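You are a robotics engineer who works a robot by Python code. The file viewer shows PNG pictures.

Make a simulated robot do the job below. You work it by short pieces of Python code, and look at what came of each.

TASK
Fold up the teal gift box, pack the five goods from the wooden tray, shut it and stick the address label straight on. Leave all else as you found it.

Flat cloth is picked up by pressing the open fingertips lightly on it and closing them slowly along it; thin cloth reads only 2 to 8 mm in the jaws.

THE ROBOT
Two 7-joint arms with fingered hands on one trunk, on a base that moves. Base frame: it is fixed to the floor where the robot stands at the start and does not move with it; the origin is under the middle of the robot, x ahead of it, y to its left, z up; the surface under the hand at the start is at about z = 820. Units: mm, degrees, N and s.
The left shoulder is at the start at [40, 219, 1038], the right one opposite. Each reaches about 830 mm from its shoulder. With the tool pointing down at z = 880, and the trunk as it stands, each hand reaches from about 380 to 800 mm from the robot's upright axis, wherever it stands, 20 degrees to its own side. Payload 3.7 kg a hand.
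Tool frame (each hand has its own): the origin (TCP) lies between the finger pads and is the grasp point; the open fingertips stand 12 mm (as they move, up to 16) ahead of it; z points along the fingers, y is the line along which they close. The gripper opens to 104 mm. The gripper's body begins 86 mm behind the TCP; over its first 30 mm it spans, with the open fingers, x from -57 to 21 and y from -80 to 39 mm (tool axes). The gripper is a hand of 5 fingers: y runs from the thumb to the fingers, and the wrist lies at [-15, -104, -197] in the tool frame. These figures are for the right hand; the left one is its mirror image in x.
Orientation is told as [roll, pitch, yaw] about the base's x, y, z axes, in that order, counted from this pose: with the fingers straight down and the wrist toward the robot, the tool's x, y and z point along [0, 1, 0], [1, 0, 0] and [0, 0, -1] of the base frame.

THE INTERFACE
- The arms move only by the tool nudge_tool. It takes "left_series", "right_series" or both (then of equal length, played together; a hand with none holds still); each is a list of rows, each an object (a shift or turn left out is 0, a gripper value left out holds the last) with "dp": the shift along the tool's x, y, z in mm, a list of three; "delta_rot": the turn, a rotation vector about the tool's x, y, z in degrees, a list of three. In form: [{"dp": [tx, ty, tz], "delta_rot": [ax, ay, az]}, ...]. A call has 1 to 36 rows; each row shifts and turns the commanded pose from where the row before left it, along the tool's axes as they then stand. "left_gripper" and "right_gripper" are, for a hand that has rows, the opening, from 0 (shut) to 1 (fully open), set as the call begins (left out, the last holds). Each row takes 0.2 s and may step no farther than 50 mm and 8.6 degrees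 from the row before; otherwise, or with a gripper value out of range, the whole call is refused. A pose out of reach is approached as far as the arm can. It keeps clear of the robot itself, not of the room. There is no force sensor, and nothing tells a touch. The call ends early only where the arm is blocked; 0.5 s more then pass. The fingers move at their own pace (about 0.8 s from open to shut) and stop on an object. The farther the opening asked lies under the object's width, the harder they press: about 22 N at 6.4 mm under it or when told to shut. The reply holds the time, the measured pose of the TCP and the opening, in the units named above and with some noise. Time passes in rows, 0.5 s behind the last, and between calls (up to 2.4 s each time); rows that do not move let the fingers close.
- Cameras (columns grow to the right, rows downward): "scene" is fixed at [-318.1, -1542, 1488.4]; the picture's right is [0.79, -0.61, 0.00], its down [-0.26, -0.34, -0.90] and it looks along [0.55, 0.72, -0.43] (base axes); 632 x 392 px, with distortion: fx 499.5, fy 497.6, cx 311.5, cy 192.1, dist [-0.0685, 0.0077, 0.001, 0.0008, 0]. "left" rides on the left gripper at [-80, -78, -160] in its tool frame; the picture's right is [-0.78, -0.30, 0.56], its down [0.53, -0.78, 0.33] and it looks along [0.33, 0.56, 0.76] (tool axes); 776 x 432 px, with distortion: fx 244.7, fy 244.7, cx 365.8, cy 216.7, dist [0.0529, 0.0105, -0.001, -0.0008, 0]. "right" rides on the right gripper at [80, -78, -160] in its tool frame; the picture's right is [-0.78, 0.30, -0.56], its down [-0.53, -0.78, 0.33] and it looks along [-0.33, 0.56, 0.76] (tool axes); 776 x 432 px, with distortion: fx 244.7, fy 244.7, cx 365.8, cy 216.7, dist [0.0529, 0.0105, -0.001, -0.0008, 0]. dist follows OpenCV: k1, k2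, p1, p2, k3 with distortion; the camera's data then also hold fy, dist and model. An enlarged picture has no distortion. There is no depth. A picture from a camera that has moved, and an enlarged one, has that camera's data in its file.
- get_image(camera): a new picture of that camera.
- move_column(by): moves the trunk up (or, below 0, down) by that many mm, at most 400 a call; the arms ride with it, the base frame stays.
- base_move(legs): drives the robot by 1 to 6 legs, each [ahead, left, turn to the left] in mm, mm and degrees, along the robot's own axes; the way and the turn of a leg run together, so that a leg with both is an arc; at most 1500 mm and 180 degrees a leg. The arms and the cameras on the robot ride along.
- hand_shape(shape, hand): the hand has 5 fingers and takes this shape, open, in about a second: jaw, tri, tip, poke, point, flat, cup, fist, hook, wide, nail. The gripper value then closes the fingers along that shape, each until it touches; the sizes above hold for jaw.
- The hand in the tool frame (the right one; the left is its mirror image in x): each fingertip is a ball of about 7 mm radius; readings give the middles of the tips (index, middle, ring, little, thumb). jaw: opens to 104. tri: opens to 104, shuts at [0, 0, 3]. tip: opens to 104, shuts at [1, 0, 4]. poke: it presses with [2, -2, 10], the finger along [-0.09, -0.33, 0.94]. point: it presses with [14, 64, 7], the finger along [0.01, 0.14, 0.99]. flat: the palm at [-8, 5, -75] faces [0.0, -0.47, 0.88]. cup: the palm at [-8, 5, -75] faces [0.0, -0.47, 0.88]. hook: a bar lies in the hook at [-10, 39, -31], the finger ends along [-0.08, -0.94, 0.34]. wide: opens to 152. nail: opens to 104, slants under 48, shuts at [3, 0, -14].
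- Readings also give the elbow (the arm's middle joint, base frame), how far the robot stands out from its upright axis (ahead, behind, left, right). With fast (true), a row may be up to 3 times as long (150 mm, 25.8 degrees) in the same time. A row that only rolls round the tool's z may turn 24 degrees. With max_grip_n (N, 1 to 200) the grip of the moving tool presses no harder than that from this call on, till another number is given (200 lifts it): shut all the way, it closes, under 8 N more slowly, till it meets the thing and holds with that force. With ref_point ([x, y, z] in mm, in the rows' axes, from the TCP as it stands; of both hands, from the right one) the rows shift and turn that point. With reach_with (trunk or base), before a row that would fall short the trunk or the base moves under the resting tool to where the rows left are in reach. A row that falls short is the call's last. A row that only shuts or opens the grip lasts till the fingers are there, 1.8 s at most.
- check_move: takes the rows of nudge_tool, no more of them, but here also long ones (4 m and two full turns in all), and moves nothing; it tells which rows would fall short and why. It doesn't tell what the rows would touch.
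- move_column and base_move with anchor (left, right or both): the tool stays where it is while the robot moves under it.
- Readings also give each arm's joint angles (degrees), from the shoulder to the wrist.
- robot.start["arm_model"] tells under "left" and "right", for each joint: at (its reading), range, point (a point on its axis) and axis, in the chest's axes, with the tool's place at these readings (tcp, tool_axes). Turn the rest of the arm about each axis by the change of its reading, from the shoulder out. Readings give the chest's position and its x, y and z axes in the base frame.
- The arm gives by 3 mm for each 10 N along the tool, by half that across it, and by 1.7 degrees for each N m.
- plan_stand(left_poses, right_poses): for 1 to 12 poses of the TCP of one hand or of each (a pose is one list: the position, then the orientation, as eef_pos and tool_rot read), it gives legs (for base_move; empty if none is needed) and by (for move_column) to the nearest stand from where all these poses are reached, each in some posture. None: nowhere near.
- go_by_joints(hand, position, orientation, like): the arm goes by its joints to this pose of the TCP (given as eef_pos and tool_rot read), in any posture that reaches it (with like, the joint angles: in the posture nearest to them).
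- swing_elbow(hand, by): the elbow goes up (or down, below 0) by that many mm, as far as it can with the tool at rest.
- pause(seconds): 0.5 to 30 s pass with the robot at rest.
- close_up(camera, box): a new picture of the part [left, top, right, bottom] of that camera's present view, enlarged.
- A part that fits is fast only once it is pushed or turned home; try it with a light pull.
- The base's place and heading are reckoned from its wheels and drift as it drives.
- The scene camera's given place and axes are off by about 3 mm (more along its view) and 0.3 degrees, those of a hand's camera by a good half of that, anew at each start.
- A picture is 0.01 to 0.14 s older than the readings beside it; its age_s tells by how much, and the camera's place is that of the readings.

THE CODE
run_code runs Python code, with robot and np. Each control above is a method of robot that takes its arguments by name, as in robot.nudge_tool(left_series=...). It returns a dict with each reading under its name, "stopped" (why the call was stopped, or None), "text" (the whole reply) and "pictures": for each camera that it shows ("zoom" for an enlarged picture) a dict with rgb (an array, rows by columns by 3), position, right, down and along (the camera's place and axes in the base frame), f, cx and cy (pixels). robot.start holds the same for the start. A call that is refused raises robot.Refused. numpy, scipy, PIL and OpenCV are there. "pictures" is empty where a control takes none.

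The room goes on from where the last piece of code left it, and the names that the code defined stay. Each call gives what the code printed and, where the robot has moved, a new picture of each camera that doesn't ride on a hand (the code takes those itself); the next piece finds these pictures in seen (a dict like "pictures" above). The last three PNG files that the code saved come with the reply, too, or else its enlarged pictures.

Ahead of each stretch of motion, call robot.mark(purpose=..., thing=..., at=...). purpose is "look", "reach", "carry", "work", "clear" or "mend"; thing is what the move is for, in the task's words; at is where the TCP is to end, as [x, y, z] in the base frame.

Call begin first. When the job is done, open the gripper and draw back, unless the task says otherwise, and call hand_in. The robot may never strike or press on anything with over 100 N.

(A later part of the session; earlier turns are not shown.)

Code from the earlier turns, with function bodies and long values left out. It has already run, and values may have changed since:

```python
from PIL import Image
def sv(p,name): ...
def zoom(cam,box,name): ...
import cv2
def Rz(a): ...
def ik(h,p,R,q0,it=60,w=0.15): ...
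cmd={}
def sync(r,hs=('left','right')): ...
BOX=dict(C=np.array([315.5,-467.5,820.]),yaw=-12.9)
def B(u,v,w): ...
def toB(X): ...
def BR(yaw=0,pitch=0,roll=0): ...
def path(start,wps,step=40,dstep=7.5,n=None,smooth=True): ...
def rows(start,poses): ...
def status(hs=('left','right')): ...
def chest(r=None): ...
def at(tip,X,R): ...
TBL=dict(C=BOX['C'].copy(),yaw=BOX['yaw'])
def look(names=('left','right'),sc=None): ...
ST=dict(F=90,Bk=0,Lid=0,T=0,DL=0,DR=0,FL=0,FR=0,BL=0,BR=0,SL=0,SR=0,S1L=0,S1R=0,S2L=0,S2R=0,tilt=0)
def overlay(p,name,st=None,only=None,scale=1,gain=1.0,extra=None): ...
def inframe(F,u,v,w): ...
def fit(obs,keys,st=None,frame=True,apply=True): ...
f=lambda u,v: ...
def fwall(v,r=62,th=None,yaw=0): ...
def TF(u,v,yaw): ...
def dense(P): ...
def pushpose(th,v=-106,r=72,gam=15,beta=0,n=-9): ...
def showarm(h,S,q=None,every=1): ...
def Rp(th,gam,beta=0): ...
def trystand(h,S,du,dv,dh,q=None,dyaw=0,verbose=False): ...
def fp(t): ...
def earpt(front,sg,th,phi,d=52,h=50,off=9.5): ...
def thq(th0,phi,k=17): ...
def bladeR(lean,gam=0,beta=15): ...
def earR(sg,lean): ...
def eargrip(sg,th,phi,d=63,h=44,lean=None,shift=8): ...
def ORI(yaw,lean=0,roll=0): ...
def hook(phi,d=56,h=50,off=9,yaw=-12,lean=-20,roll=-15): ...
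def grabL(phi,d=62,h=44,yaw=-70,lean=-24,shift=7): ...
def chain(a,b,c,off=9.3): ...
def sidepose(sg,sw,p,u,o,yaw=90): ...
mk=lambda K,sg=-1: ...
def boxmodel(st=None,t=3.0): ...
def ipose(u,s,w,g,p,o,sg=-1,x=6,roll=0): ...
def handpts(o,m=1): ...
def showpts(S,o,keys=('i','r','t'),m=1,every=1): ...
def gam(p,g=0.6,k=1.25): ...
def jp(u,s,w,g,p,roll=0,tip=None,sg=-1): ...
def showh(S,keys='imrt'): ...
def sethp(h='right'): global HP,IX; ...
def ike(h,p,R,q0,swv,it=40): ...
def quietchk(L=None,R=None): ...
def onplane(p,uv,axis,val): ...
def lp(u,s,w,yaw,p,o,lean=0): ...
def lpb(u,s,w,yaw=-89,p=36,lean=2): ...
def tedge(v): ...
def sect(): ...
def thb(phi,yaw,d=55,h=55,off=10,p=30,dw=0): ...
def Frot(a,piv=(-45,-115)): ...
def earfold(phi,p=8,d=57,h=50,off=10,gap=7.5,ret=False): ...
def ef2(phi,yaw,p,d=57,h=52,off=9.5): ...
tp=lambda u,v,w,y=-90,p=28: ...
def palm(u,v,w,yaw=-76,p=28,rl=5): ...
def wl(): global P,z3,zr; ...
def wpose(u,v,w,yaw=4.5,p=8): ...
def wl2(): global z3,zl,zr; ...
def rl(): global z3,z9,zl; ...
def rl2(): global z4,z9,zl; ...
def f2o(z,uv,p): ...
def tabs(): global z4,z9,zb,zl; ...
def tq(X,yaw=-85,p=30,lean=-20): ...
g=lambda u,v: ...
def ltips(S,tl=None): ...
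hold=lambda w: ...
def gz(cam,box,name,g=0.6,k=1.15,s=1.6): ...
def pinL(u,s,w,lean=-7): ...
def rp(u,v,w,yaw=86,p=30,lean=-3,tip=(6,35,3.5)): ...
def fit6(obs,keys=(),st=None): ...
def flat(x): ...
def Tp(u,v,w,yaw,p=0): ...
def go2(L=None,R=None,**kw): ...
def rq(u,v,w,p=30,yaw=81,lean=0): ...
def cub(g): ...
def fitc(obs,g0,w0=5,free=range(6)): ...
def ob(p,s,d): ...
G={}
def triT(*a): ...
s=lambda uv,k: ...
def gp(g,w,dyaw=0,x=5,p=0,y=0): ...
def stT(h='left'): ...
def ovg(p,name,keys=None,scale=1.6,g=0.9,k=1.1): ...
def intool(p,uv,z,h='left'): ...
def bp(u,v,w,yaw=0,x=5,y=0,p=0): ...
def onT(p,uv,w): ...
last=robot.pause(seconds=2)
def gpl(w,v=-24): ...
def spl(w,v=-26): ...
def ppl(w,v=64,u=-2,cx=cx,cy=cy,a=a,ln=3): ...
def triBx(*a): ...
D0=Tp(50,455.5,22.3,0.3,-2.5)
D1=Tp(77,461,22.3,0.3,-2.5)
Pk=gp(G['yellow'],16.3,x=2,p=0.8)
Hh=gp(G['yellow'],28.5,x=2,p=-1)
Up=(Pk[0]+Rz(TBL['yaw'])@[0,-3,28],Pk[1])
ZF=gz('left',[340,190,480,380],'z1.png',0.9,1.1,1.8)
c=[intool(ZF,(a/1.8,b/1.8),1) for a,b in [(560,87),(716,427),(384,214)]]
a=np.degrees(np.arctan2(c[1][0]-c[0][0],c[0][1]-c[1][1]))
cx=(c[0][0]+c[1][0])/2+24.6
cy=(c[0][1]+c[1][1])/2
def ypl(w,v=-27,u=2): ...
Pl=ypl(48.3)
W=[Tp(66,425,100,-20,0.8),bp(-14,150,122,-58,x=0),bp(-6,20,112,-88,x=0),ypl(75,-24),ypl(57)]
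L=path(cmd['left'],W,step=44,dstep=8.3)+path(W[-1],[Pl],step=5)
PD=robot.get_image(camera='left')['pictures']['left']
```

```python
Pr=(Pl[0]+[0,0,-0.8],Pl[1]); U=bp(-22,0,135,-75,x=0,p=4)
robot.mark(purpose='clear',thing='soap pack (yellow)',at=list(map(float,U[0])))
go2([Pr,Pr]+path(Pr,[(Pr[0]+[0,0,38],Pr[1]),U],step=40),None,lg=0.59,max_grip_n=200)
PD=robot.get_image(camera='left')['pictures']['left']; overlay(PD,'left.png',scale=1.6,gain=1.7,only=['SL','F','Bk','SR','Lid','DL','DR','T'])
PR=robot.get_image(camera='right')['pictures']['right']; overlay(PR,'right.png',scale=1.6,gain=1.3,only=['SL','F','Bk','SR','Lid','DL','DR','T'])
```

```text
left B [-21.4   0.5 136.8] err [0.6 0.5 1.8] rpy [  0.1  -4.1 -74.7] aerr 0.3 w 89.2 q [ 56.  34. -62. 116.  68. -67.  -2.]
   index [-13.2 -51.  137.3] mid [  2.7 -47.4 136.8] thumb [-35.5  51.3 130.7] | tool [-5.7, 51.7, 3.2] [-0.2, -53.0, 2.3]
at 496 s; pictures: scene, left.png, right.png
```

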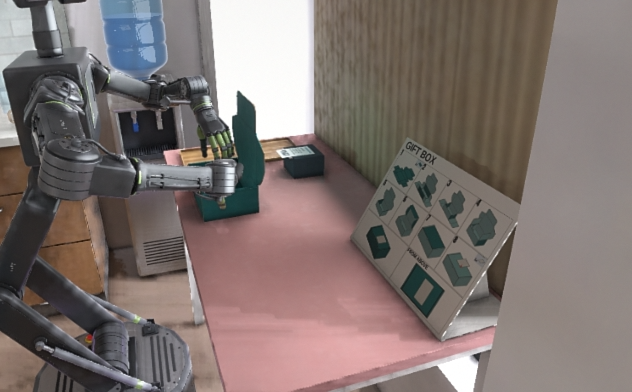

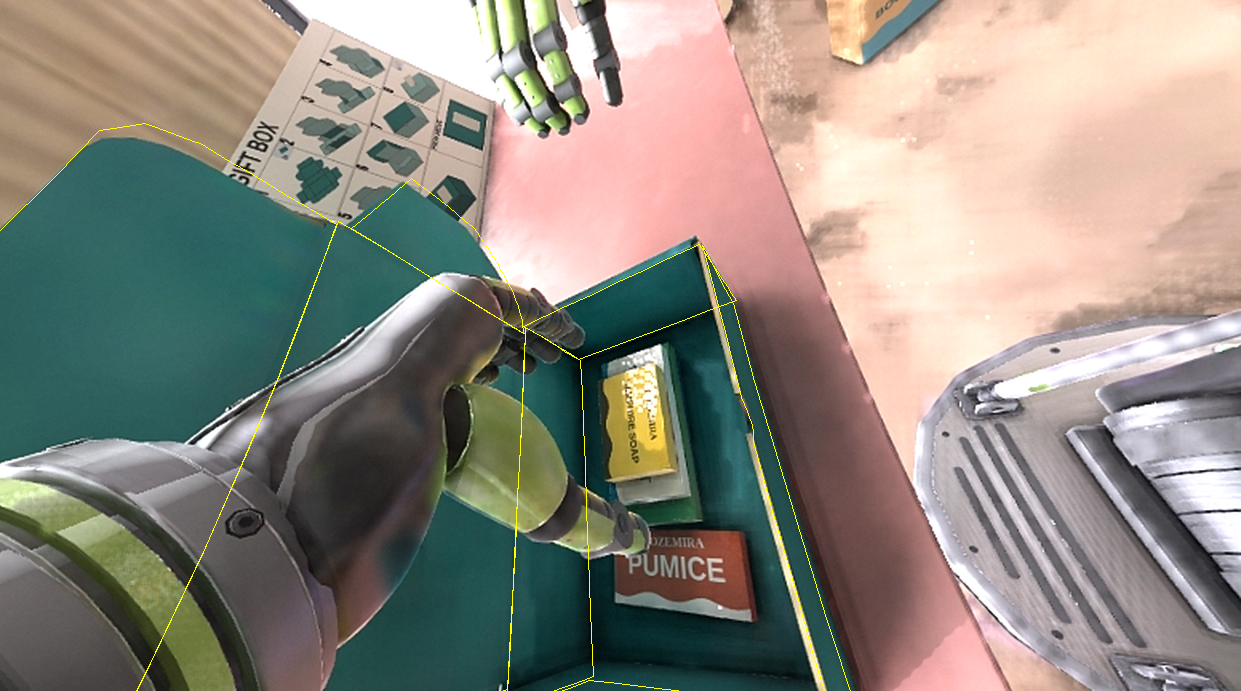

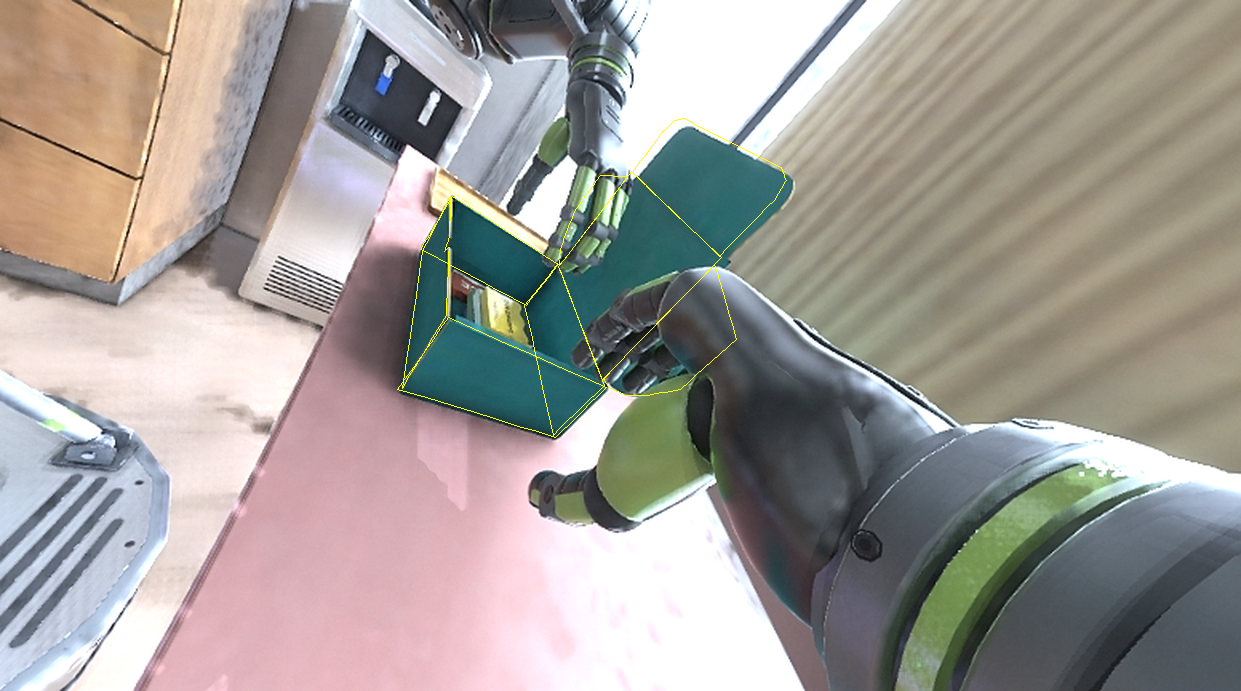

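```python
zc=zoom('scene',[345,130,525,345],'z1.png')
z1=robot.close_up(camera='scene',box=[350,185,470,265])['pictures']['zoom']; sv(gam(z1,0.8,1.3),'z1.png')
z2=robot.close_up(camera='scene',box=[395,225,515,330])['pictures']['zoom']; sv(gam(z2,0.8,1.3),'z2.png')
z3=robot.close_up(camera='left',box=[165,5,315,150])['pictures']['zoom']
I=Image.fromarray(gam(z3,0.8,1.2) if not isinstance(gam(z3,0.8,1.2),dict) else gam(z3,0.8,1.2)['rgb']).resize((1552,872),Image.LANCZOS).rotate(-68,expand=True); I=I.crop((0,I.height//2-520,I.width,I.height//2+520)); I.save('z3.png')
```

```text
at 496 s; pictures: z1.png, z2.png, z3.png
```

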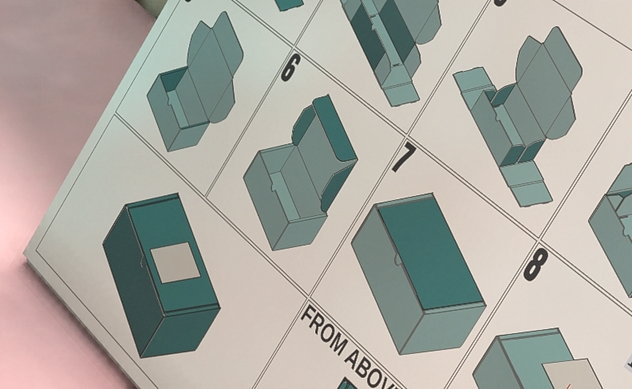

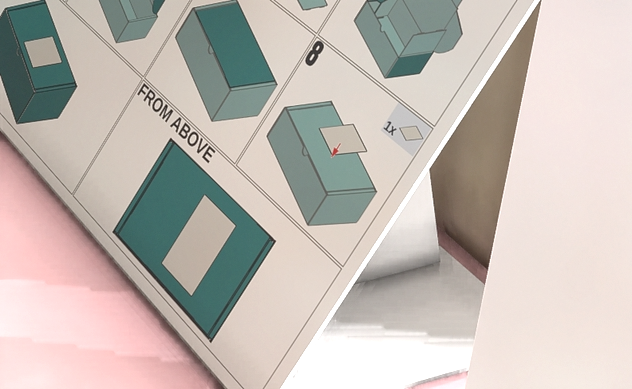

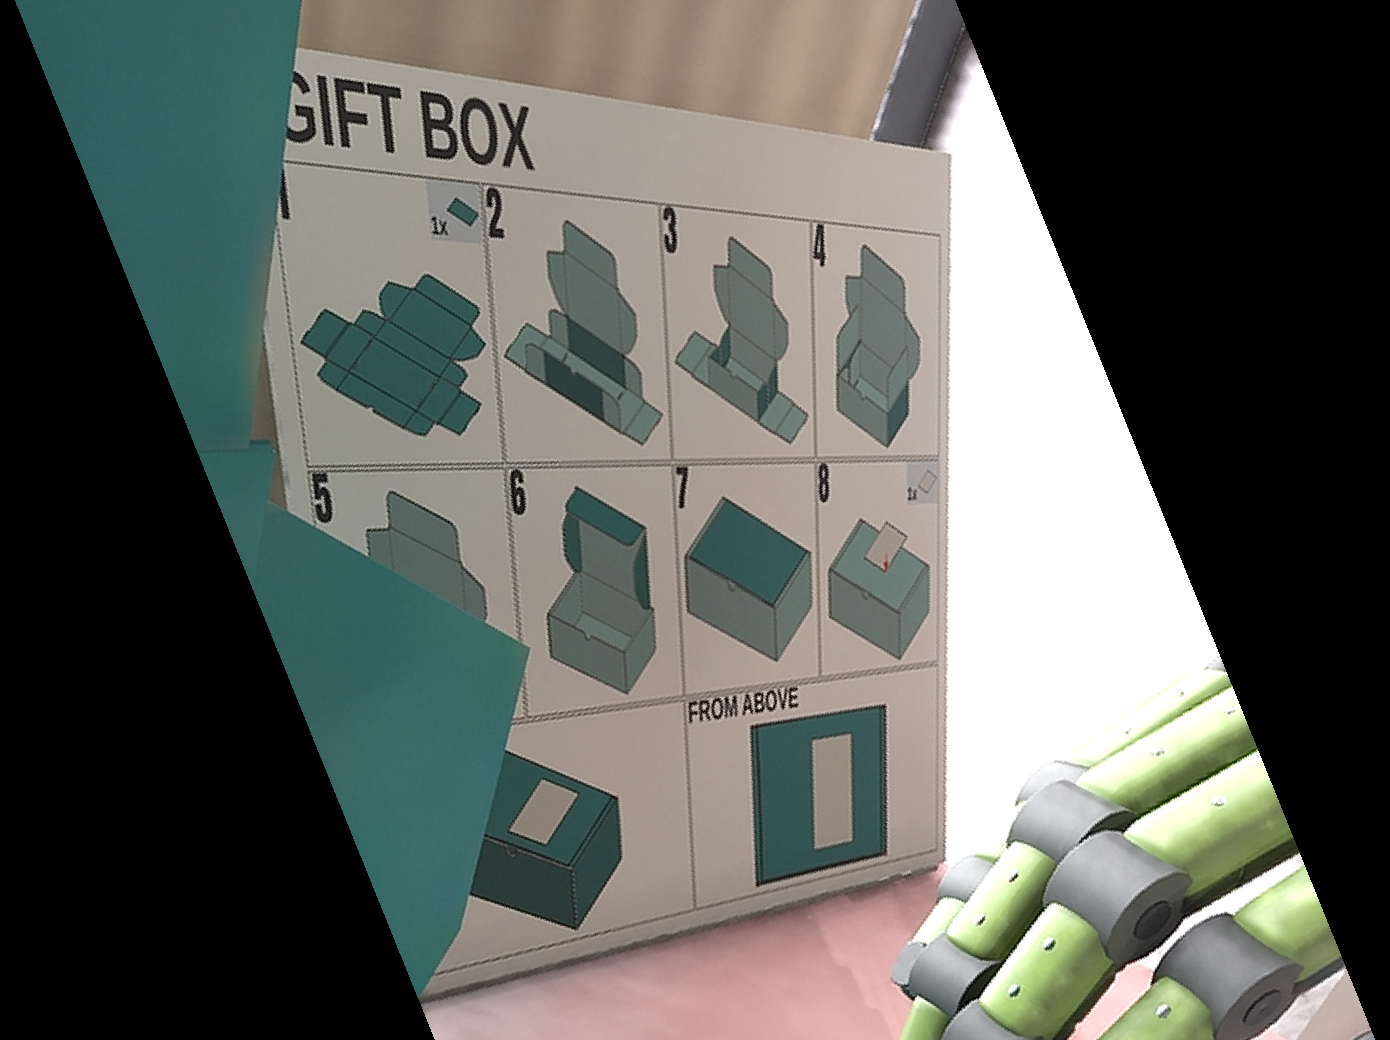

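```python
HG=np.array([79.,0,82.5])
def lidax(th):
    t=np.radians(th); return np.array([-np.sin(t),0,np.cos(t)]),np.array([-np.cos(t),0,-np.sin(t)])   # e_r, e_n
def tuckpt(th,tau,t,v,off=0):
    er,en=lidax(th); et,nt=lidax(th+tau); return HG+154*er+t*et-off*nt+[0,v,0]
def lidpt(th,r,v,off=0):
    er,en=lidax(th); return HG+r*er-off*en+[0,v,0]
def flappt(sg,th,ph,r,d,off=0):
    er,en=lidax(th); ev=np.array([0,sg,0.]); p=np.radians(ph); ed=np.cos(p)*ev+np.sin(p)*en; eo=np.sin(p)*ev-np.cos(p)*en
    return HG+r*er+115*ev+d*ed+off*eo
def flappose(sg,th,ph,h,beta=22,r=104,d=44,thh=None):
    er,en=lidax(th if thh is None else thh); ev=np.array([0,sg,0.]); a=np.radians(h); b=np.radians(beta)
    ed=np.cos(a)*ev+np.sin(a)*en; y=np.sin(a)*ev-np.cos(a)*en; z=-ed*np.cos(b)-er*np.sin(b); R=Rz(BOX['yaw'])@np.c_[np.cross(y,z),y,z]
    return at(np.array([0,0,3.5]),B(*flappt(sg,th,ph,r,d)),R)
def tuckpose(th,tau,p,t=48,v=40): return at(np.array([0,0,3.5]),B(*tuckpt(th,tau,t,v)),BR(0,-p))
def caps(y,m):
    C=[]; yp=28+0.42*y; yd=y+max(0,(60-y))*0.2
    for x0,x1,dz,dy in ((6,13,0,0),(-11,-10,0.5,5),(-28,-30,-4,3),(-43,-48,-16,-2)):
        T,D,P_,Mc=(x0,y,3.5+dz),(x0,yd,-9+dz),((x0+x1)/2,yp+dy,-34+dz*0.6),(x1,28,-76)
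        C+=[('f',T,D,7.5),('f',D,P_,9),('f',P_,Mc,10.5),('p',Mc,(x1*0.6-6,-25,-135),16)]
    C+=[('t',(0,-y-1,3),(0,-y-4-max(0,40-y)*0.25,-17),8.5),('t',(0,-y-4-max(0,40-y)*0.25,-17),(0,-35-0.35*y,-50),10.5),('t',(0,-35-0.35*y,-50),(4,-32,-92),19),('w',(-15,-45,-130),(-15,-104,-197),40),('c',(80,-78,-160),(60,-100,-175),26)]
    return [(n,np.array(a)*[m,1,1],np.array(b)*[m,1,1],r) for n,a,b,r in C]
def hsph(S,y,m):
    P=[];Rr=[];N=[]
    for n,a,b,r in caps(y,m):
        for t in np.linspace(0,1,5): P.append(toB(S[0]+S[1]@(a+t*(b-a)))); Rr.append(r); N.append(n)
    return np.array(P),np.array(Rr),np.array(N)
def pdist(P,poly):
    n=np.cross(poly[1]-poly[0],poly[-1]-poly[0]); n/=np.linalg.norm(n); h=(P-poly[0])@n; Q=P-h[:,None]*n
    e1=(poly[1]-poly[0])/np.linalg.norm(poly[1]-poly[0]); e2=np.cross(n,e1); c=np.c_[(poly-poly[0])@e1,(poly-poly[0])@e2].astype(np.float32)
    dd=np.array([max(0,-cv2.pointPolygonTest(c,(float((q-poly[0])@e1),float((q-poly[0])@e2)),True)) for q in Q]); return np.hypot(h,dd)
def clear(S,y,m,st,skip=(),only=('F','Bk','SL','SR','S1L','S1R','Lid','T','DL','DR')):
    M=boxmodel(st,t=1.5); P,Rr,N=hsph(S,y,m); out=[]
    for n in only:
        if n in skip: continue
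        d=pdist(P,M[n])-Rr-1.5; i=np.argmin(d); out.append((round(float(d[i])),n,str(N[i])))
    d=P[:,2]-Rr; i=np.argmin(d); out.append((round(float(d[i])),'table',str(N[i])))
    return sorted(out)[:3]
def hh(SL_,yl,SR_,yr):
    a,ra,na=hsph(SL_,yl,-1); b,rb,nb=hsph(SR_,yr,1); d=np.linalg.norm(a[:,None]-b[None],axis=2)-ra[:,None]-rb[None]; i,j=np.unravel_index(np.argmin(d),d.shape); return round(float(d[i,j])),str(na[i]),str(nb[j])
ST.update(Bk=90,Lid=0,F=88)
TU=[(0,0,20),(0,0,35),(0,25,60),(0,65,70),(0,105,76)]
for k in TU: print(k,clear(tuckpose(*k),8.5,-1,dict(Lid=k[0],T=k[1])))
FP=[(0,0,15),(0,0,35),(0,22,55),(0,55,60),(0,92,62),(12,92,62),(25,92,62)]
for k in FP:
    st=dict(Lid=k[0],DL=k[1],DR=k[1],T=42); print(k,clear(flappose(1,*k),8.5,-1,st),hh(flappose(1,*k),8.5,flappose(-1,*k),8.5))
for du in (0,-80,-130):
    print(du); trystand('left',[tuckpose(*k) for k in TU],du,0,0); trystand('left',[flappose(1,*k) for k in FP],du,0,0); trystand('right',[flappose(-1,*k) for k in FP],du,0,0)
```

```text
(0, 0, 20) [(-6, 'T', 'f'), (36, 'Lid', 't'), (69, 'DL', 'f')]
(0, 0, 35) [(-7, 'T', 'f'), (34, 'Lid', 't'), (70, 'DL', 'f')]
(0, 25, 60) [(-7, 'T', 'f'), (34, 'Lid', 't'), (70, 'DL', 'f')]
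(0, 65, 70) [(-2, 'T', 'f'), (39, 'Lid', 't'), (65, 'DL', 'f')]
(0, 105, 76) [(-4, 'T', 't'), (35, 'Lid', 'f'), (58, 'DL', 'f')]
(0, 0, 15) [(-5, 'DL', 'f'), (33, 'Lid', 't'), (56, 'T', 'f')] (297, 't', 't')
(0, 0, 35) [(-9, 'DL', 'f'), (30, 'Lid', 't'), (56, 'T', 't')] (291, 't', 't')
(0, 22, 55) [(-9, 'DL', 'f'), (30, 'Lid', 't'), (56, 'T', 't')] (260, 'c', 'c')
(0, 55, 60) [(-2, 'DL', 'f'), (34, 'Lid', 'f'), (55, 'T', 'f')] (198, 'c', 'c')
(0, 92, 62) [(-4, 'DL', 't'), (29, 'Lid', 'f'), (50, 'T', 'f')] (133, 'c', 'c')
(12, 92, 62) [(-4, 'DL', 't'), (29, 'Lid', 'f'), (46, 'S1L', 'f')] (133, 'c', 'c')
(25, 92, 62) [(-4, 'DL', 't'), (27, 'S1L', 'f'), (27, 'SL', 'f')] (133, 'c', 'c')
0
(0, 0, 0) left maxerr 0 at 4 min [  23.   23. -111.  120.  -80.  -94.   67.] max [111.  27. -71. 131.  45. -75. 113.]
(0, 0, 0) left maxerr 0 at 3 min [-18.   3. -35. 119. -90. -71.  80.] max [ 11.  54. -11. 138.  52. -28. 163.]
(0, 0, 0) right maxerr 3 at 2 min [ -19.    6. -130.  114.   91.   14.  -70.] max [ 97.  68. -27. 137. 162.  71.  24.]
-80
(-80, 0, 0) left maxerr 0 at 3 min [ 39.  23. -82. 103. -69. -91.  71.] max [ 83.  27. -72. 118.  31. -77.  90.]
(-80, 0, 0) left maxerr 0 at 6 min [-12.  -3. -33. 102. -88. -70.  69.] max [ 30.  49. -17. 124.  63. -28. 157.]
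(-80, 0, 0) right maxerr 36 at 2 min [  -7.   -2. -134.   96.   99.    4.  -78.] max [102.  58. -18. 122. 162.  64.  35.]
-130
(-130, 0, 0) left maxerr 0 at 2 min [ 44.  18. -76.  91. -65. -87.  60.] max [ 77.  25. -62. 108.  25. -73.  95.]
(-130, 0, 0) left maxerr 0 at 6 min [ -4.  -6. -39.  89. -86. -68.  59.] max [ 39.  44. -16. 114.  73. -27. 155.]
(-130, 0, 0) right maxerr 45 at 2 min [   1.   -5. -134.   83.  102.   -7.  -84.] max [101.  51. -13. 111. 162.  60.  31.]
at 496 s; pictures: none, as the robot has not moved
```

```python
def simarm(h,S,du=0,dv=0,dh=0,q=None,every=3,show=True):
    c,A=chest(); c=c+Rz(TBL['yaw'])@[du,dv,dh]; q=np.array(q if q is not None else last[h+'_joint angles'],float)
    for i,(p,R) in enumerate(S):
        q,e,pts=ik(h,A.T@(p-c),A.T@R,q,it=25)
        if show and (i%every==0 or i==len(S)-1 or e>2): print(h[0],i,toB(p).round(),q.round(),round(e,1),'elb',toB(pts[3]@A.T+c).round(),'wr',toB(pts[5]@A.T+c).round())
    return q
def back(S,d): return (S[0]-S[1][:,2]*d,S[1])
T0=tuckpose(0,0,20)
WL=[(B(-20,25,235),BR(-40,-12)),(B(20,40,325),BR(-8,-20)),(B(66,40,330),BR(0,-20)),T0]
LA=path(cmd['left'],WL); LB=path(T0,[tuckpose(*k) for k in TU[1:]]+[tuckpose(0,48,66)])
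FL0=flappose(1,0,0,15); FR0=flappose(-1,0,0,15)
LC=path(LB[-1],[back(LB[-1],50),(B(10,170,250),flappose(1,0,0,60,beta=35)[1]),flappose(1,0,0,15,d=105,r=125),FL0])
LD=path(FL0,[flappose(1,*k) for k in FP[1:]])
q=simarm('left',LA+LB+LC+LD,-110)
RA=path(cmd['right'],[flappose(-1,0,0,15,d=115,r=120),FR0]); RD=path(FR0,[flappose(-1,*k) for k in FP[1:]])
q=simarm('right',RA+RD,-110,every=2)
```

```text
l 0 [-23.   6. 155.] [ 63.  28. -60.  95.  73. -65. -10.] 0.0 elb [-220.  357.  264.] wr [-57. 126. 341.]
l 3 [-22.  22. 215.] [ 66.  33. -60. 108.  58. -67.  22.] 0.0 elb [-223.  381.  287.] wr [-106.  133.  390.]
l 6 [-10.  30. 280.] [ 77.  32. -64. 114.  46. -78.  50.] 0.0 elb [-206.  375.  335.] wr [-142.  110.  443.]
l 9 [ 32.  41. 327.] [ 96.  28. -81. 107.  44. -84.  74.] 0.0 elb [-193.  354.  422.] wr [-132.   72.  477.]
l 12 [ 78.  40. 288.] [ 95.  25. -91. 101.  30. -79.  84.] 0.0 elb [-186.  337.  411.] wr [-106.   55.  415.]
l 15 [ 68.  40. 285.] [ 83.  27. -93. 110.  -4. -86.  93.] 0.0 elb [-190.  345.  354.] wr [-149.   55.  334.]
l 18 [ 31.  40. 250.] [ 54.  26. -83. 109. -52. -83.  91.] 0.0 elb [-242.  344.  216.] wr [-189.   55.  214.]
l 21 [ -2.  38. 289.] [ 44.  22. -67. 121. -47. -80.  70.] 0.0 elb [-267.  327.  178.] wr [-224.   53.  274.]
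l 24 [-10.  72. 286.] [ 29.  14. -48. 126. -46. -79.  68.] 0.0 elb [-319.  287.  123.] wr [-233.   67.  298.]
l 27 [ -8. 112. 275.] [ 22.   5. -33. 129. -40. -81.  70.] 0.0 elb [-351.  245.  100.] wr [-226.   96.  320.]
l 30 [  1. 150. 260.] [ 22.   1. -20. 130. -29. -87.  77.] 0.0 elb [-351.  225.  100.] wr [-208.  136.  340.]
l 33 [ 18. 179. 245.] [ 22.   5.  -7. 127.  -7. -87.  81.] 0.0 elb [-346.  252.  103.] wr [-183.  201.  341.]
l 36 [ 60. 211. 228.] [ 22.  22.   2. 111.  35. -64.  67.] 0.0 elb [-352.  345.  123.] wr [-124.  313.  305.]
l 39 [ 78. 210. 202.] [ 26.  28.  -1.  92.  67. -55.  41.] 0.0 elb [-340.  373.  143.] wr [-71. 365. 262.]
l 42 [ 78. 162. 188.] [ 20.  18.  -5. 104.  35. -50.  65.] 0.0 elb [-360.  323.  111.] wr [-104.  277.  248.]
l 45 [ 68. 160. 188.] [ 15.   6.  -7. 113.  -4. -55.  88.] 0.0 elb [-383.  258.   88.] wr [-143.  204.  248.]
l 48 [ 24. 114. 185.] [  9.   3. -25. 117. -39. -62. 115.] 0.0 elb [-415.  235.   78.] wr [-196.  110.  228.]
l 51 [ -8. 115. 158.] [ -7.  -5. -17. 109. -87. -28. 156.] 0.0 elb [-505.  197.   73.] wr [-229.  111.  121.]
r 0 [ -33. -255.  154.] [ 42.  55. -38.  77. 129. -68. -72.] 0.0 elb [-369. -465.  257.] wr [ -76. -445.  263.]
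r 2 [ -16. -255.  175.] [ 36.  47. -20.  76. 117. -71. -53.] 0.0 elb [-362. -438.  220.] wr [ -73. -449.  268.]
r 4 [   2. -252.  189.] [ 34.  42. -13.  76. 111. -69. -38.] 0.0 elb [-358. -423.  204.] wr [ -73. -447.  268.]
r 6 [  20. -249.  197.] [ 33.  40.  -9.  77. 105. -65. -22.] 0.0 elb [-356. -412.  193.] wr [ -74. -440.  266.]
r 8 [  39. -244.  202.] [ 32.  38.  -8.  79.  99. -59.  -6.] 0.0 elb [-356. -404.  185.] wr [ -75. -427.  263.]
r 10 [  58. -239.  204.] [ 31.  37.  -9.  82.  92. -53.  12.] 0.0 elb [-356. -400.  181.] wr [ -74. -410.  262.]
r 12 [  77. -233.  204.] [ 32.  36. -12.  84.  83. -48.  33.] 0.0 elb [-353. -397.  180.] wr [ -72. -390.  264.]
r 14 [  78. -162.  188.] [ 31.  31. -18.  89.  70. -43.  45.] 0.0 elb [-347. -371.  163.] wr [ -72. -317.  248.]
r 16 [  78. -162.  188.] [ 25.  27. -16.  99.  40. -42.  71.] 0.0 elb [-367. -352.  140.] wr [-104. -277.  248.]
r 18 [  74. -161.  188.] [ 20.  16. -12. 107.  13. -50.  86.] 0.0 elb [-379. -297.  109.] wr [-130. -230.  248.]
r 20 [  57. -156.  188.] [ 16.   7. -13. 113. -13. -58.  97.] 0.0 elb [-396. -242.   90.] wr [-158. -175.  248.]
r 22 [  27. -113.  185.] [ 11.   3. -24. 116. -35. -59. 113.] 0.0 elb [-422. -219.   81.] wr [-193. -110.  228.]
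r 24 [   2. -115.  168.] [ -2.  -2. -19. 112. -58. -34. 130.] 0.0 elb [-490. -192.   71.] wr [-222. -111.  158.]
r 25 [  -8. -115.  158.] [ -6.  -8. -14. 108. -84. -20. 153.] 0.0 elb [-514. -159.   75.] wr [-229. -111.  121.]
at 496 s; pictures: none, as the robot has not moved
```

```python
def flappose(sg,th,ph,h,beta=28,r=104,d=44,thh=None):
    er,en=lidax(th if thh is None else thh); ev=np.array([0,sg,0.]); a=np.radians(h); b=np.radians(beta)
    ed=np.cos(a)*ev+np.sin(a)*en; y=np.sin(a)*ev-np.cos(a)*en; z=-ed*np.cos(b)-er*np.sin(b); R=Rz(BOX['yaw'])@np.c_[np.cross(y,z),y,z]
    return at(np.array([0,0,3.5]),B(*flappt(sg,th,ph,r,d)),R)
FP=[(0,0,15),(0,0,35),(0,22,55),(0,55,59),(0,92,60),(12,92,60),(24,92,60)]
def longchk(h,W):
    r=robot.check_move(**{h+'_series':rows(cmd[h],W)}); print(r['text'][:900])
longchk('left',WL+[tuckpose(*k) for k in TU[1:]]+[tuckpose(0,48,66),back(tuckpose(0,48,66),50),(B(10,170,250),flappose(1,0,0,60,beta=35)[1]),flappose(1,0,0,15,d=105,r=125)]+[flappose(1,*k) for k in FP])
longchk('right',[flappose(-1,0,0,15,d=115,r=120)]+[flappose(-1,*k) for k in FP])
```

```text
left hand would fall short: row 11, 12, 13, 14 (row 11: joint 4 at its end (1 is at the shoulder); short by 76.0 mm and 44.0 degrees; another posture of the arm reaches the last pose; with reach_with the robot looks for a place from which the rows are in reach)
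left fingertips at the last pose, as now bent (base frame): [[359.0, -131.0, 998.0], [360.0, -127.0, 981.0], [358.0, -121.0, 966.0], [345.0, -108.0, 953.0], [287.0, -203.0, 970.0]]
every row is in reach
right fingertips at the last pose, as now bent (base frame): [[268.0, -414.0, 993.0], [267.0, -418.0, 977.0], [262.0, -423.0, 962.0], [248.0, -429.0, 949.0], [253.0, -346.0, 973.0]]
at 496 s; pictures: scene
```

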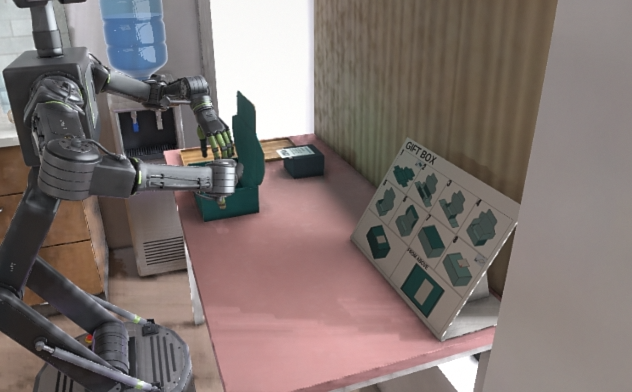

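```python
print(ST,BOX,TBL,HG,TU,FP)
P=look(sc=None)
sc=robot.get_image(camera='scene')['pictures']['scene']; sv(sc,'scene.png')
```

```text
{'F': 88, 'Bk': 90, 'Lid': 0, 'T': 0, 'DL': 0, 'DR': 0, 'FL': 90, 'FR': 90, 'BL': 90, 'BR': 90, 'SL': 90, 'SR': 90, 'S1L': 80, 'S1R': 81, 'S2L': 100, 'S2R': 98, 'tilt': 0, 'roll': 0} {'C': array([ 295.1, -275.5,  820. ]), 'yaw': np.float64(-16.303353515168297)} {'C': array([ 159.3, -417.5,  820. ]), 'yaw': -17.1} [79.   0.  82.5] [(0, 0, 20), (0, 0, 35), (0, 25, 60), (0, 65, 70), (0, 105, 76)] [(0, 0, 15), (0, 0, 35), (0, 22, 55), (0, 55, 59), (0, 92, 60), (12, 92, 60), (24, 92, 60)]
at 496 s; pictures: left.png, right.png, scene.png
```

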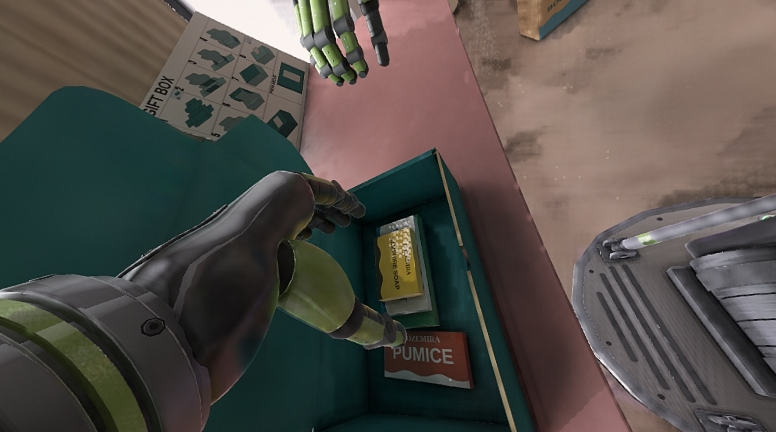

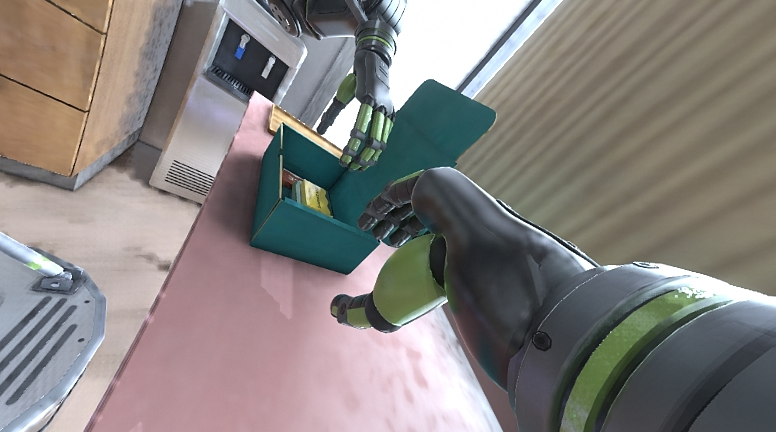

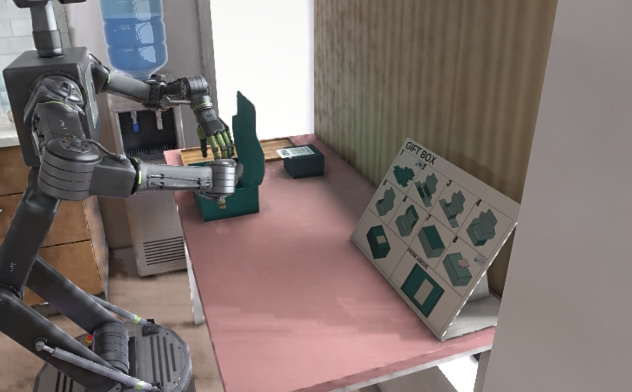

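```python
z=gz('scene',[345,130,525,345],'z1.png',g=0.8,k=1.2,s=2.0)
z2=gz('scene',[360,190,500,300],'z2.png',g=0.8,k=1.2,s=2.0)
z3=gz('left',[130,0,320,150],'z3.png',g=0.7,k=1.2,s=1.8)
```

```text
at 496 s; pictures: z1.png, z2.png, z3.png
```

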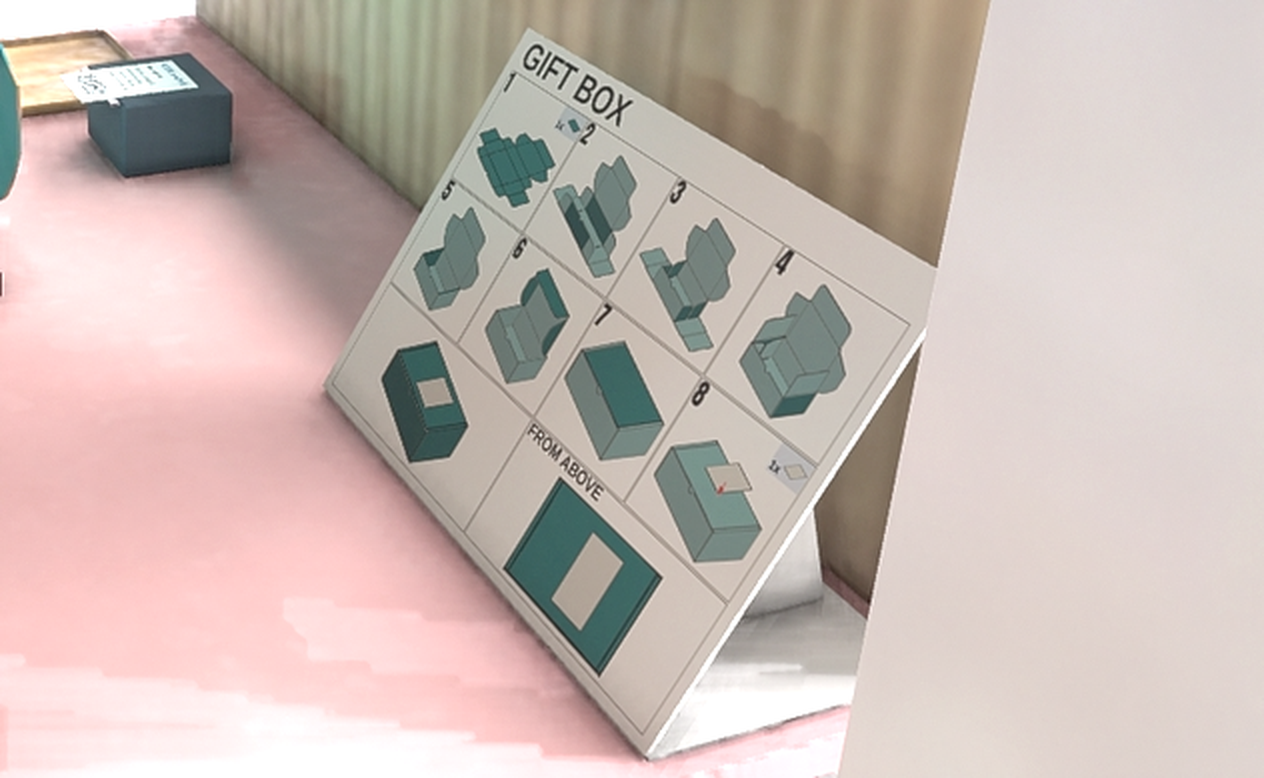

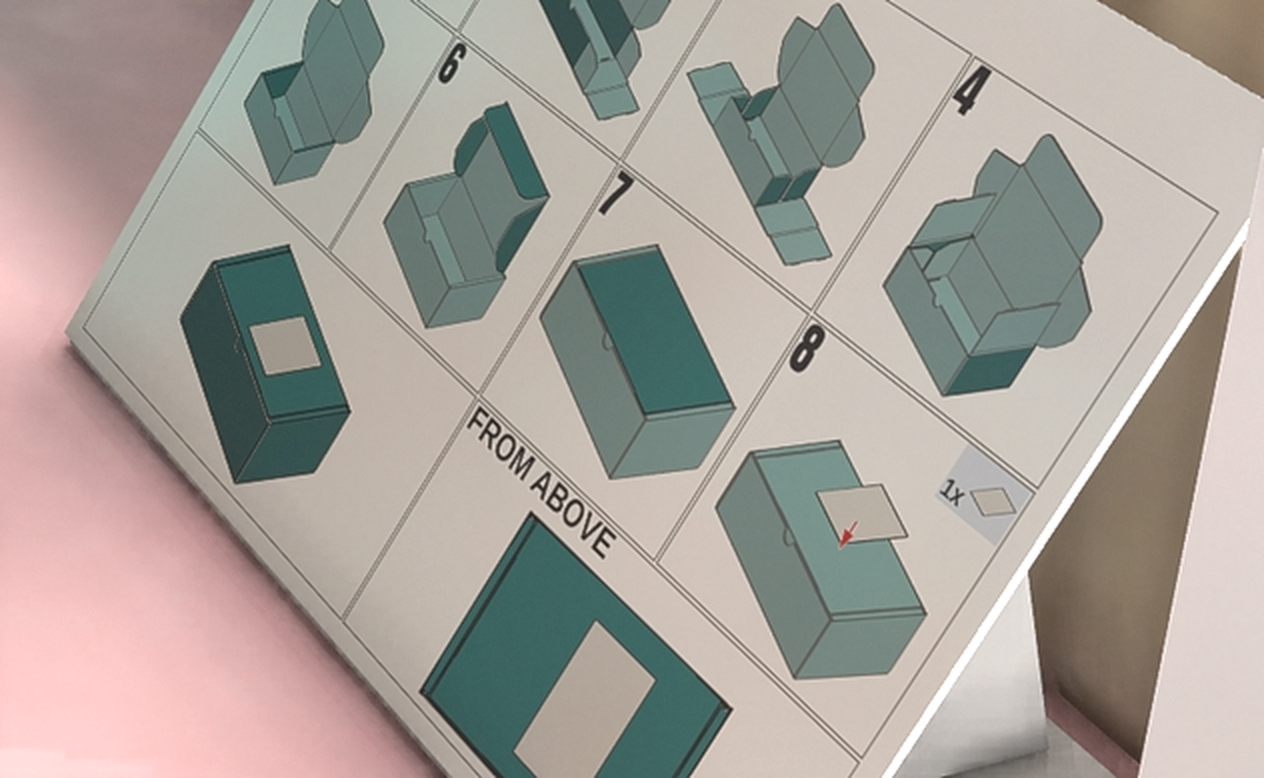

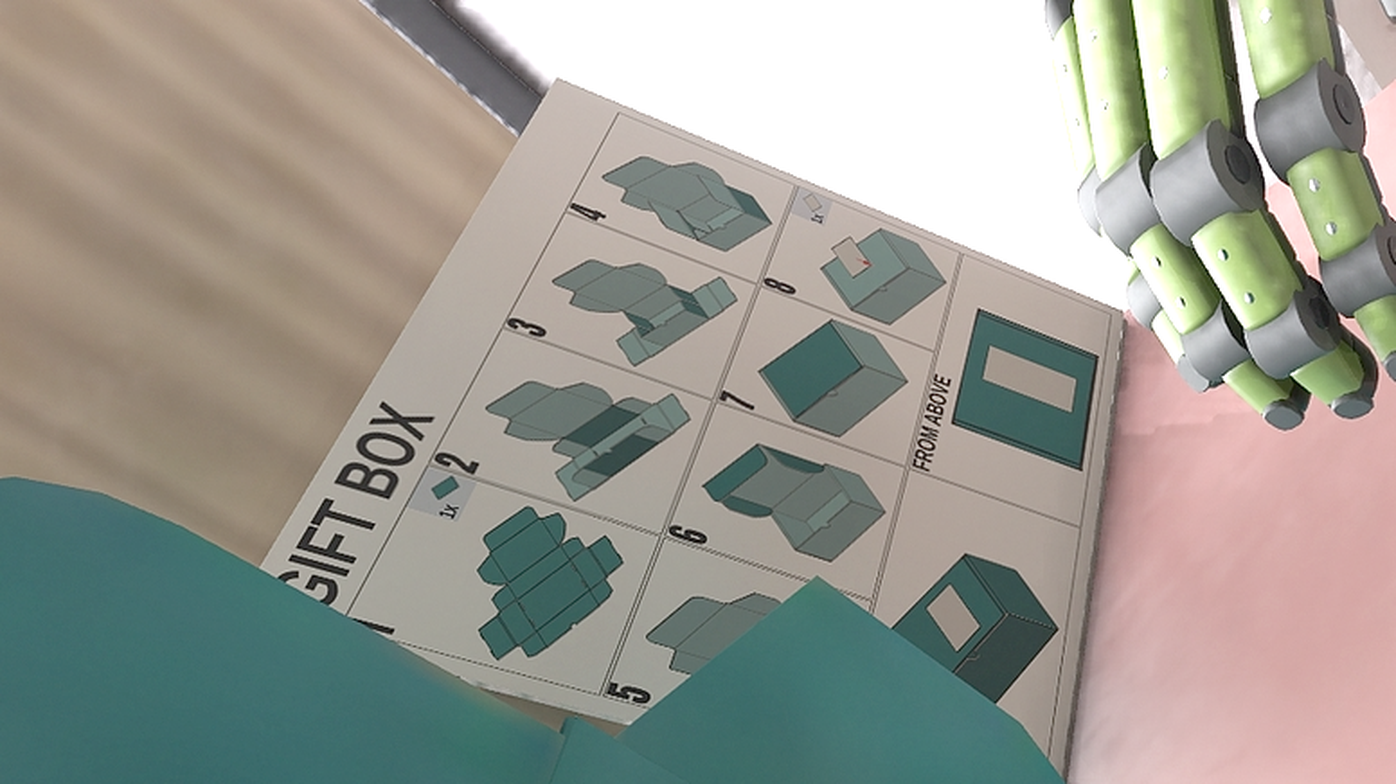

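```python
robot.mark(purpose='reach',thing='lid tuck flap of the teal gift box',at=[float(x) for x in tuckpose(0,0,20)[0]])
r=robot.base_move(legs=[[-120,0,0]],anchor='both'); last=r; print(r['text'][:700]); sync(r); status()
P=look()
overlay(P['left'],'ol.png',scale=1.7,gain=1.6); overlay(P['right'],'or.png',scale=1.7,gain=1.3)
```

```text
t: 499.2
left_eef_pos: [275.1, -269.8, 956.5]
left_tool_rot: [0.0, -4.1, -91.1]
left_width: 89.2
left_shape: wide
left_fingertips: [[-5.7, 51.7, 3.2], [10.6, 52.4, 3.8], [26.8, 52.2, 0.2], [42.1, 49.7, -16.5], [-0.2, -53.0, 2.3]]
left_joint angles: [62.4, 24.4, -59.6, 86.5, 78.1, -66.4, -22.5]
left_elbow: [173.0, 113.5, 1083.5]
right_eef_pos: [185.5, -506.7, 959.4]
right_tool_rot: [0.2, -30.2, 57.9]
right_width: 57.0
right_shape: wide
right_fingertips: [[5.8, 34.6, 3.5], [-10.8, 34.5, 3.6], [-26.9, 35.6, -0.8], [-41.9, 37.1, -13.1], [0.1, -36.9, 2.5]]
right_joint angles: [64.7, 61.5, -76.4, 76.4, 150.4, -59.7, -90.1]
right_elbow: [-190.2, -631.8, 1141.5]
trunk travel left (down, up): [-446.0
left B [-20.8  -0.2 136.5] err [0. 0. 0.] rpy [ -0.   -4.1 -74.8] aerr 0.0 w 89.2 q [ 62.  24. -60.  86.  78. -66. -22.]
   index [-12.7 -51.7 137. ] mid [  3.2 -48.1 136.5] thumb [-34.8  50.6 130.4] | tool [-5.7, 51.7, 3.2] [-0.2, -53.0, 2.3]
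right B [ -40.3 -252.7  139.4] err [0. 0. 0.] rpy [  0.2 -30.2  74.2] aerr 0.0 w 57.0 q [ 65.  62. -76.  76. 150. -60. -90.]
   index [ -37.2 -220.7  153.8] mid [ -21.3 -225.2  153.6] thumb [ -48.7 -282.2  118.7] | tool [5.8, 34.6, 3.5] [0.1, -36.9, 2.5]
at 499 s; pictures: scene, right.png, ol.png, or.png
```

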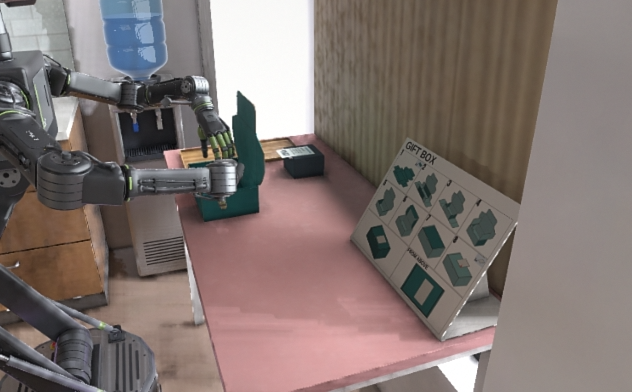

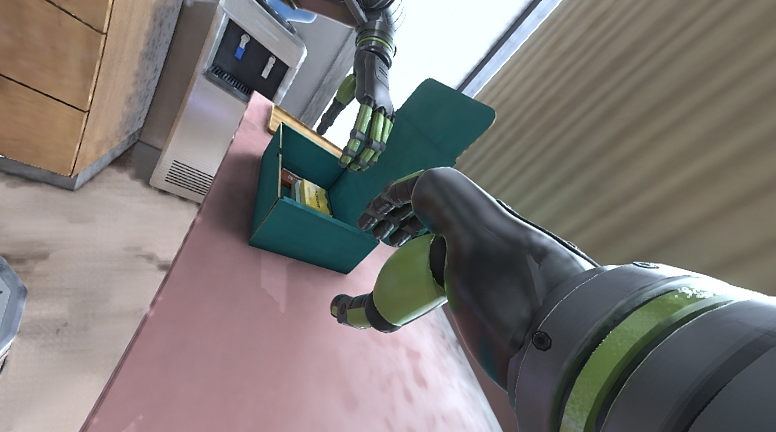

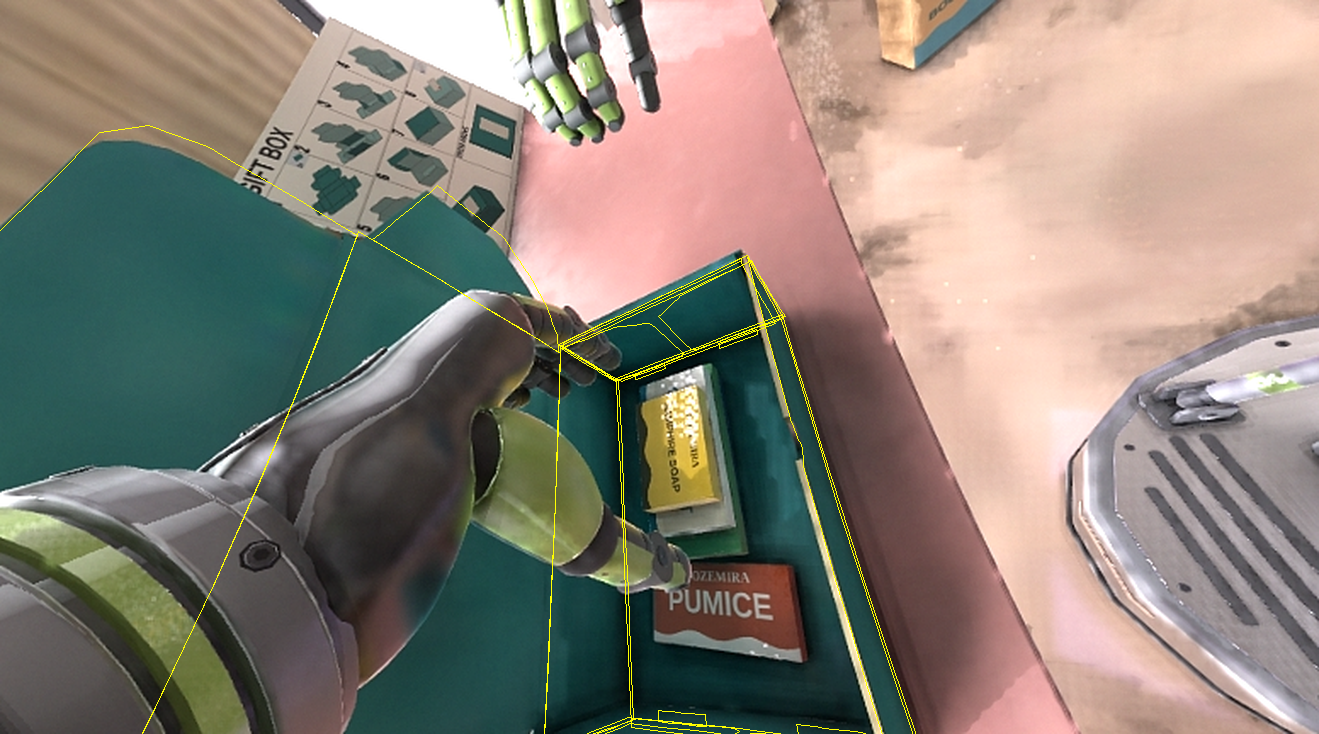

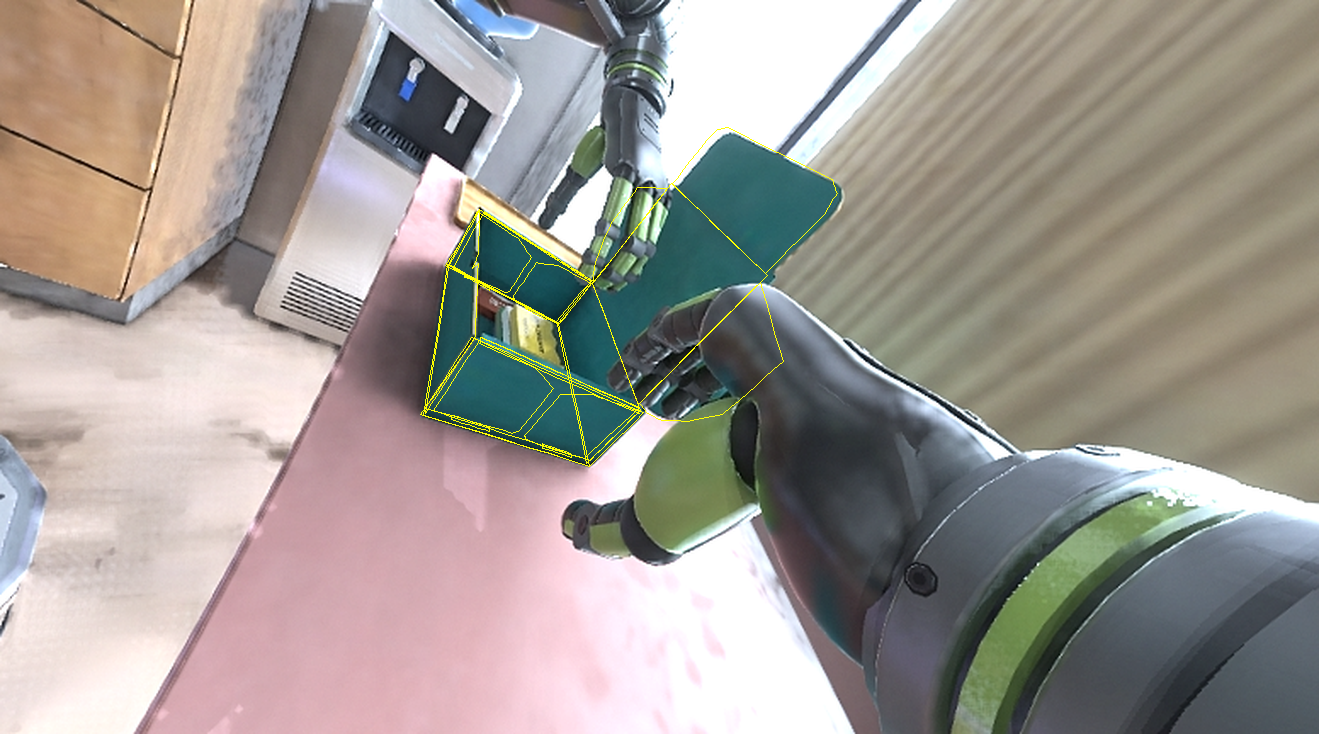

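```python
zr=gz('right',[380,50,520,190],'z1.png',g=0.7,k=1.1,s=1.5); overlay(zr,'z1.png',scale=1.5,gain=1.3)
zs=gz('scene',[185,80,285,230],'z2.png'); overlay(zs,'z2.png',scale=1.5,gain=1.6)
WL=[(B(-20,25,235),BR(-40,-12)),(B(20,40,325),BR(-8,-20)),(B(66,40,332),BR(0,-20)),tuckpose(-1,0,20)]
TS=[tuckpose(*t) for t in TU[1:]]
Sr=tuckpose(0,48,66)
W=WL+TS+[Sr,back(Sr,50),(B(10,170,250),flappose(1,0,0,60,beta=35)[1]),flappose(1,0,0,15,d=105,r=125)]+[flappose(1,*f) for f in FP]
longchk('left',W)
longchk('right',[flappose(-1,0,0,15,d=115,r=120)]+[flappose(-1,*f) for f in FP])
L=path(cmd['left'],WL)
for S in L: print(toB(S[0]).round(),clear(S,32,-1,{'Lid':-1}),clear(S,50,-1,{'Lid':-1})[0])
```

```text
every row is in reach
left fingertips at the last pose, as now bent (base frame): [[358.0, -129.0, 996.0], [360.0, -125.0, 980.0], [357.0, -119.0, 964.0], [345.0, -106.0, 951.0], [286.0, -201.0, 969.0]]
every row is in reach
right fingertips at the last pose, as now bent (base frame): [[267.0, -415.0, 993.0], [265.0, -418.0, 977.0], [261.0, -424.0, 962.0], [247.0, -430.0, 949.0], [251.0, -347.0, 973.0]]
[-22.   6. 156.] [(35, 'Lid', 'p'), (35, 'T', 'p'), (73, 'F', 't')] (34, 'Lid', 'f')
[-23.  13. 176.] [(37, 'Lid', 'f'), (37, 'T', 'p'), (87, 'F', 't')] (33, 'Lid', 'f')
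[-23.  18. 196.] [(37, 'T', 'f'), (38, 'Lid', 'f'), (93, 'DL', 'p')] (31, 'Lid', 'f')
[-22.  22. 216.] [(38, 'T', 'f'), (41, 'Lid', 'f'), (90, 'DL', 'f')] (30, 'T', 'f')
[-20.  25. 236.] [(39, 'T', 'f'), (46, 'Lid', 'f'), (86, 'DL', 'f')] (29, 'T', 'f')
[-16.  27. 257.] [(39, 'T', 'f'), (55, 'Lid', 'f'), (88, 'DL', 'f')] (28, 'T', 'f')
[-10.  30. 281.] [(38, 'T', 'f'), (66, 'Lid', 'f'), (96, 'DL', 'f')] (25, 'T', 'f')
[ -1.  33. 302.] [(36, 'T', 'f'), (78, 'Lid', 'f'), (105, 'DL', 'f')] (21, 'T', 'f')
[ 12.  37. 319.] [(32, 'T', 'f'), (88, 'Lid', 'f'), (111, 'DL', 'f')] (21, 'T', 'f')
[ 35.  41. 329.] [(20, 'T', 'f'), (91, 'Lid', 'f'), (113, 'DL', 'f')] (21, 'T', 'f')
[ 70.  40. 330.] [(23, 'T', 'f'), (80, 'Lid', 't'), (112, 'DL', 't')] (39, 'T', 'f')
[ 81.  40. 288.] [(15, 'T', 'f'), (38, 'Lid', 't'), (80, 'DL', 'f')] (29, 'T', 'f')
at 499 s; pictures: scene, z1.png, z2.png
```

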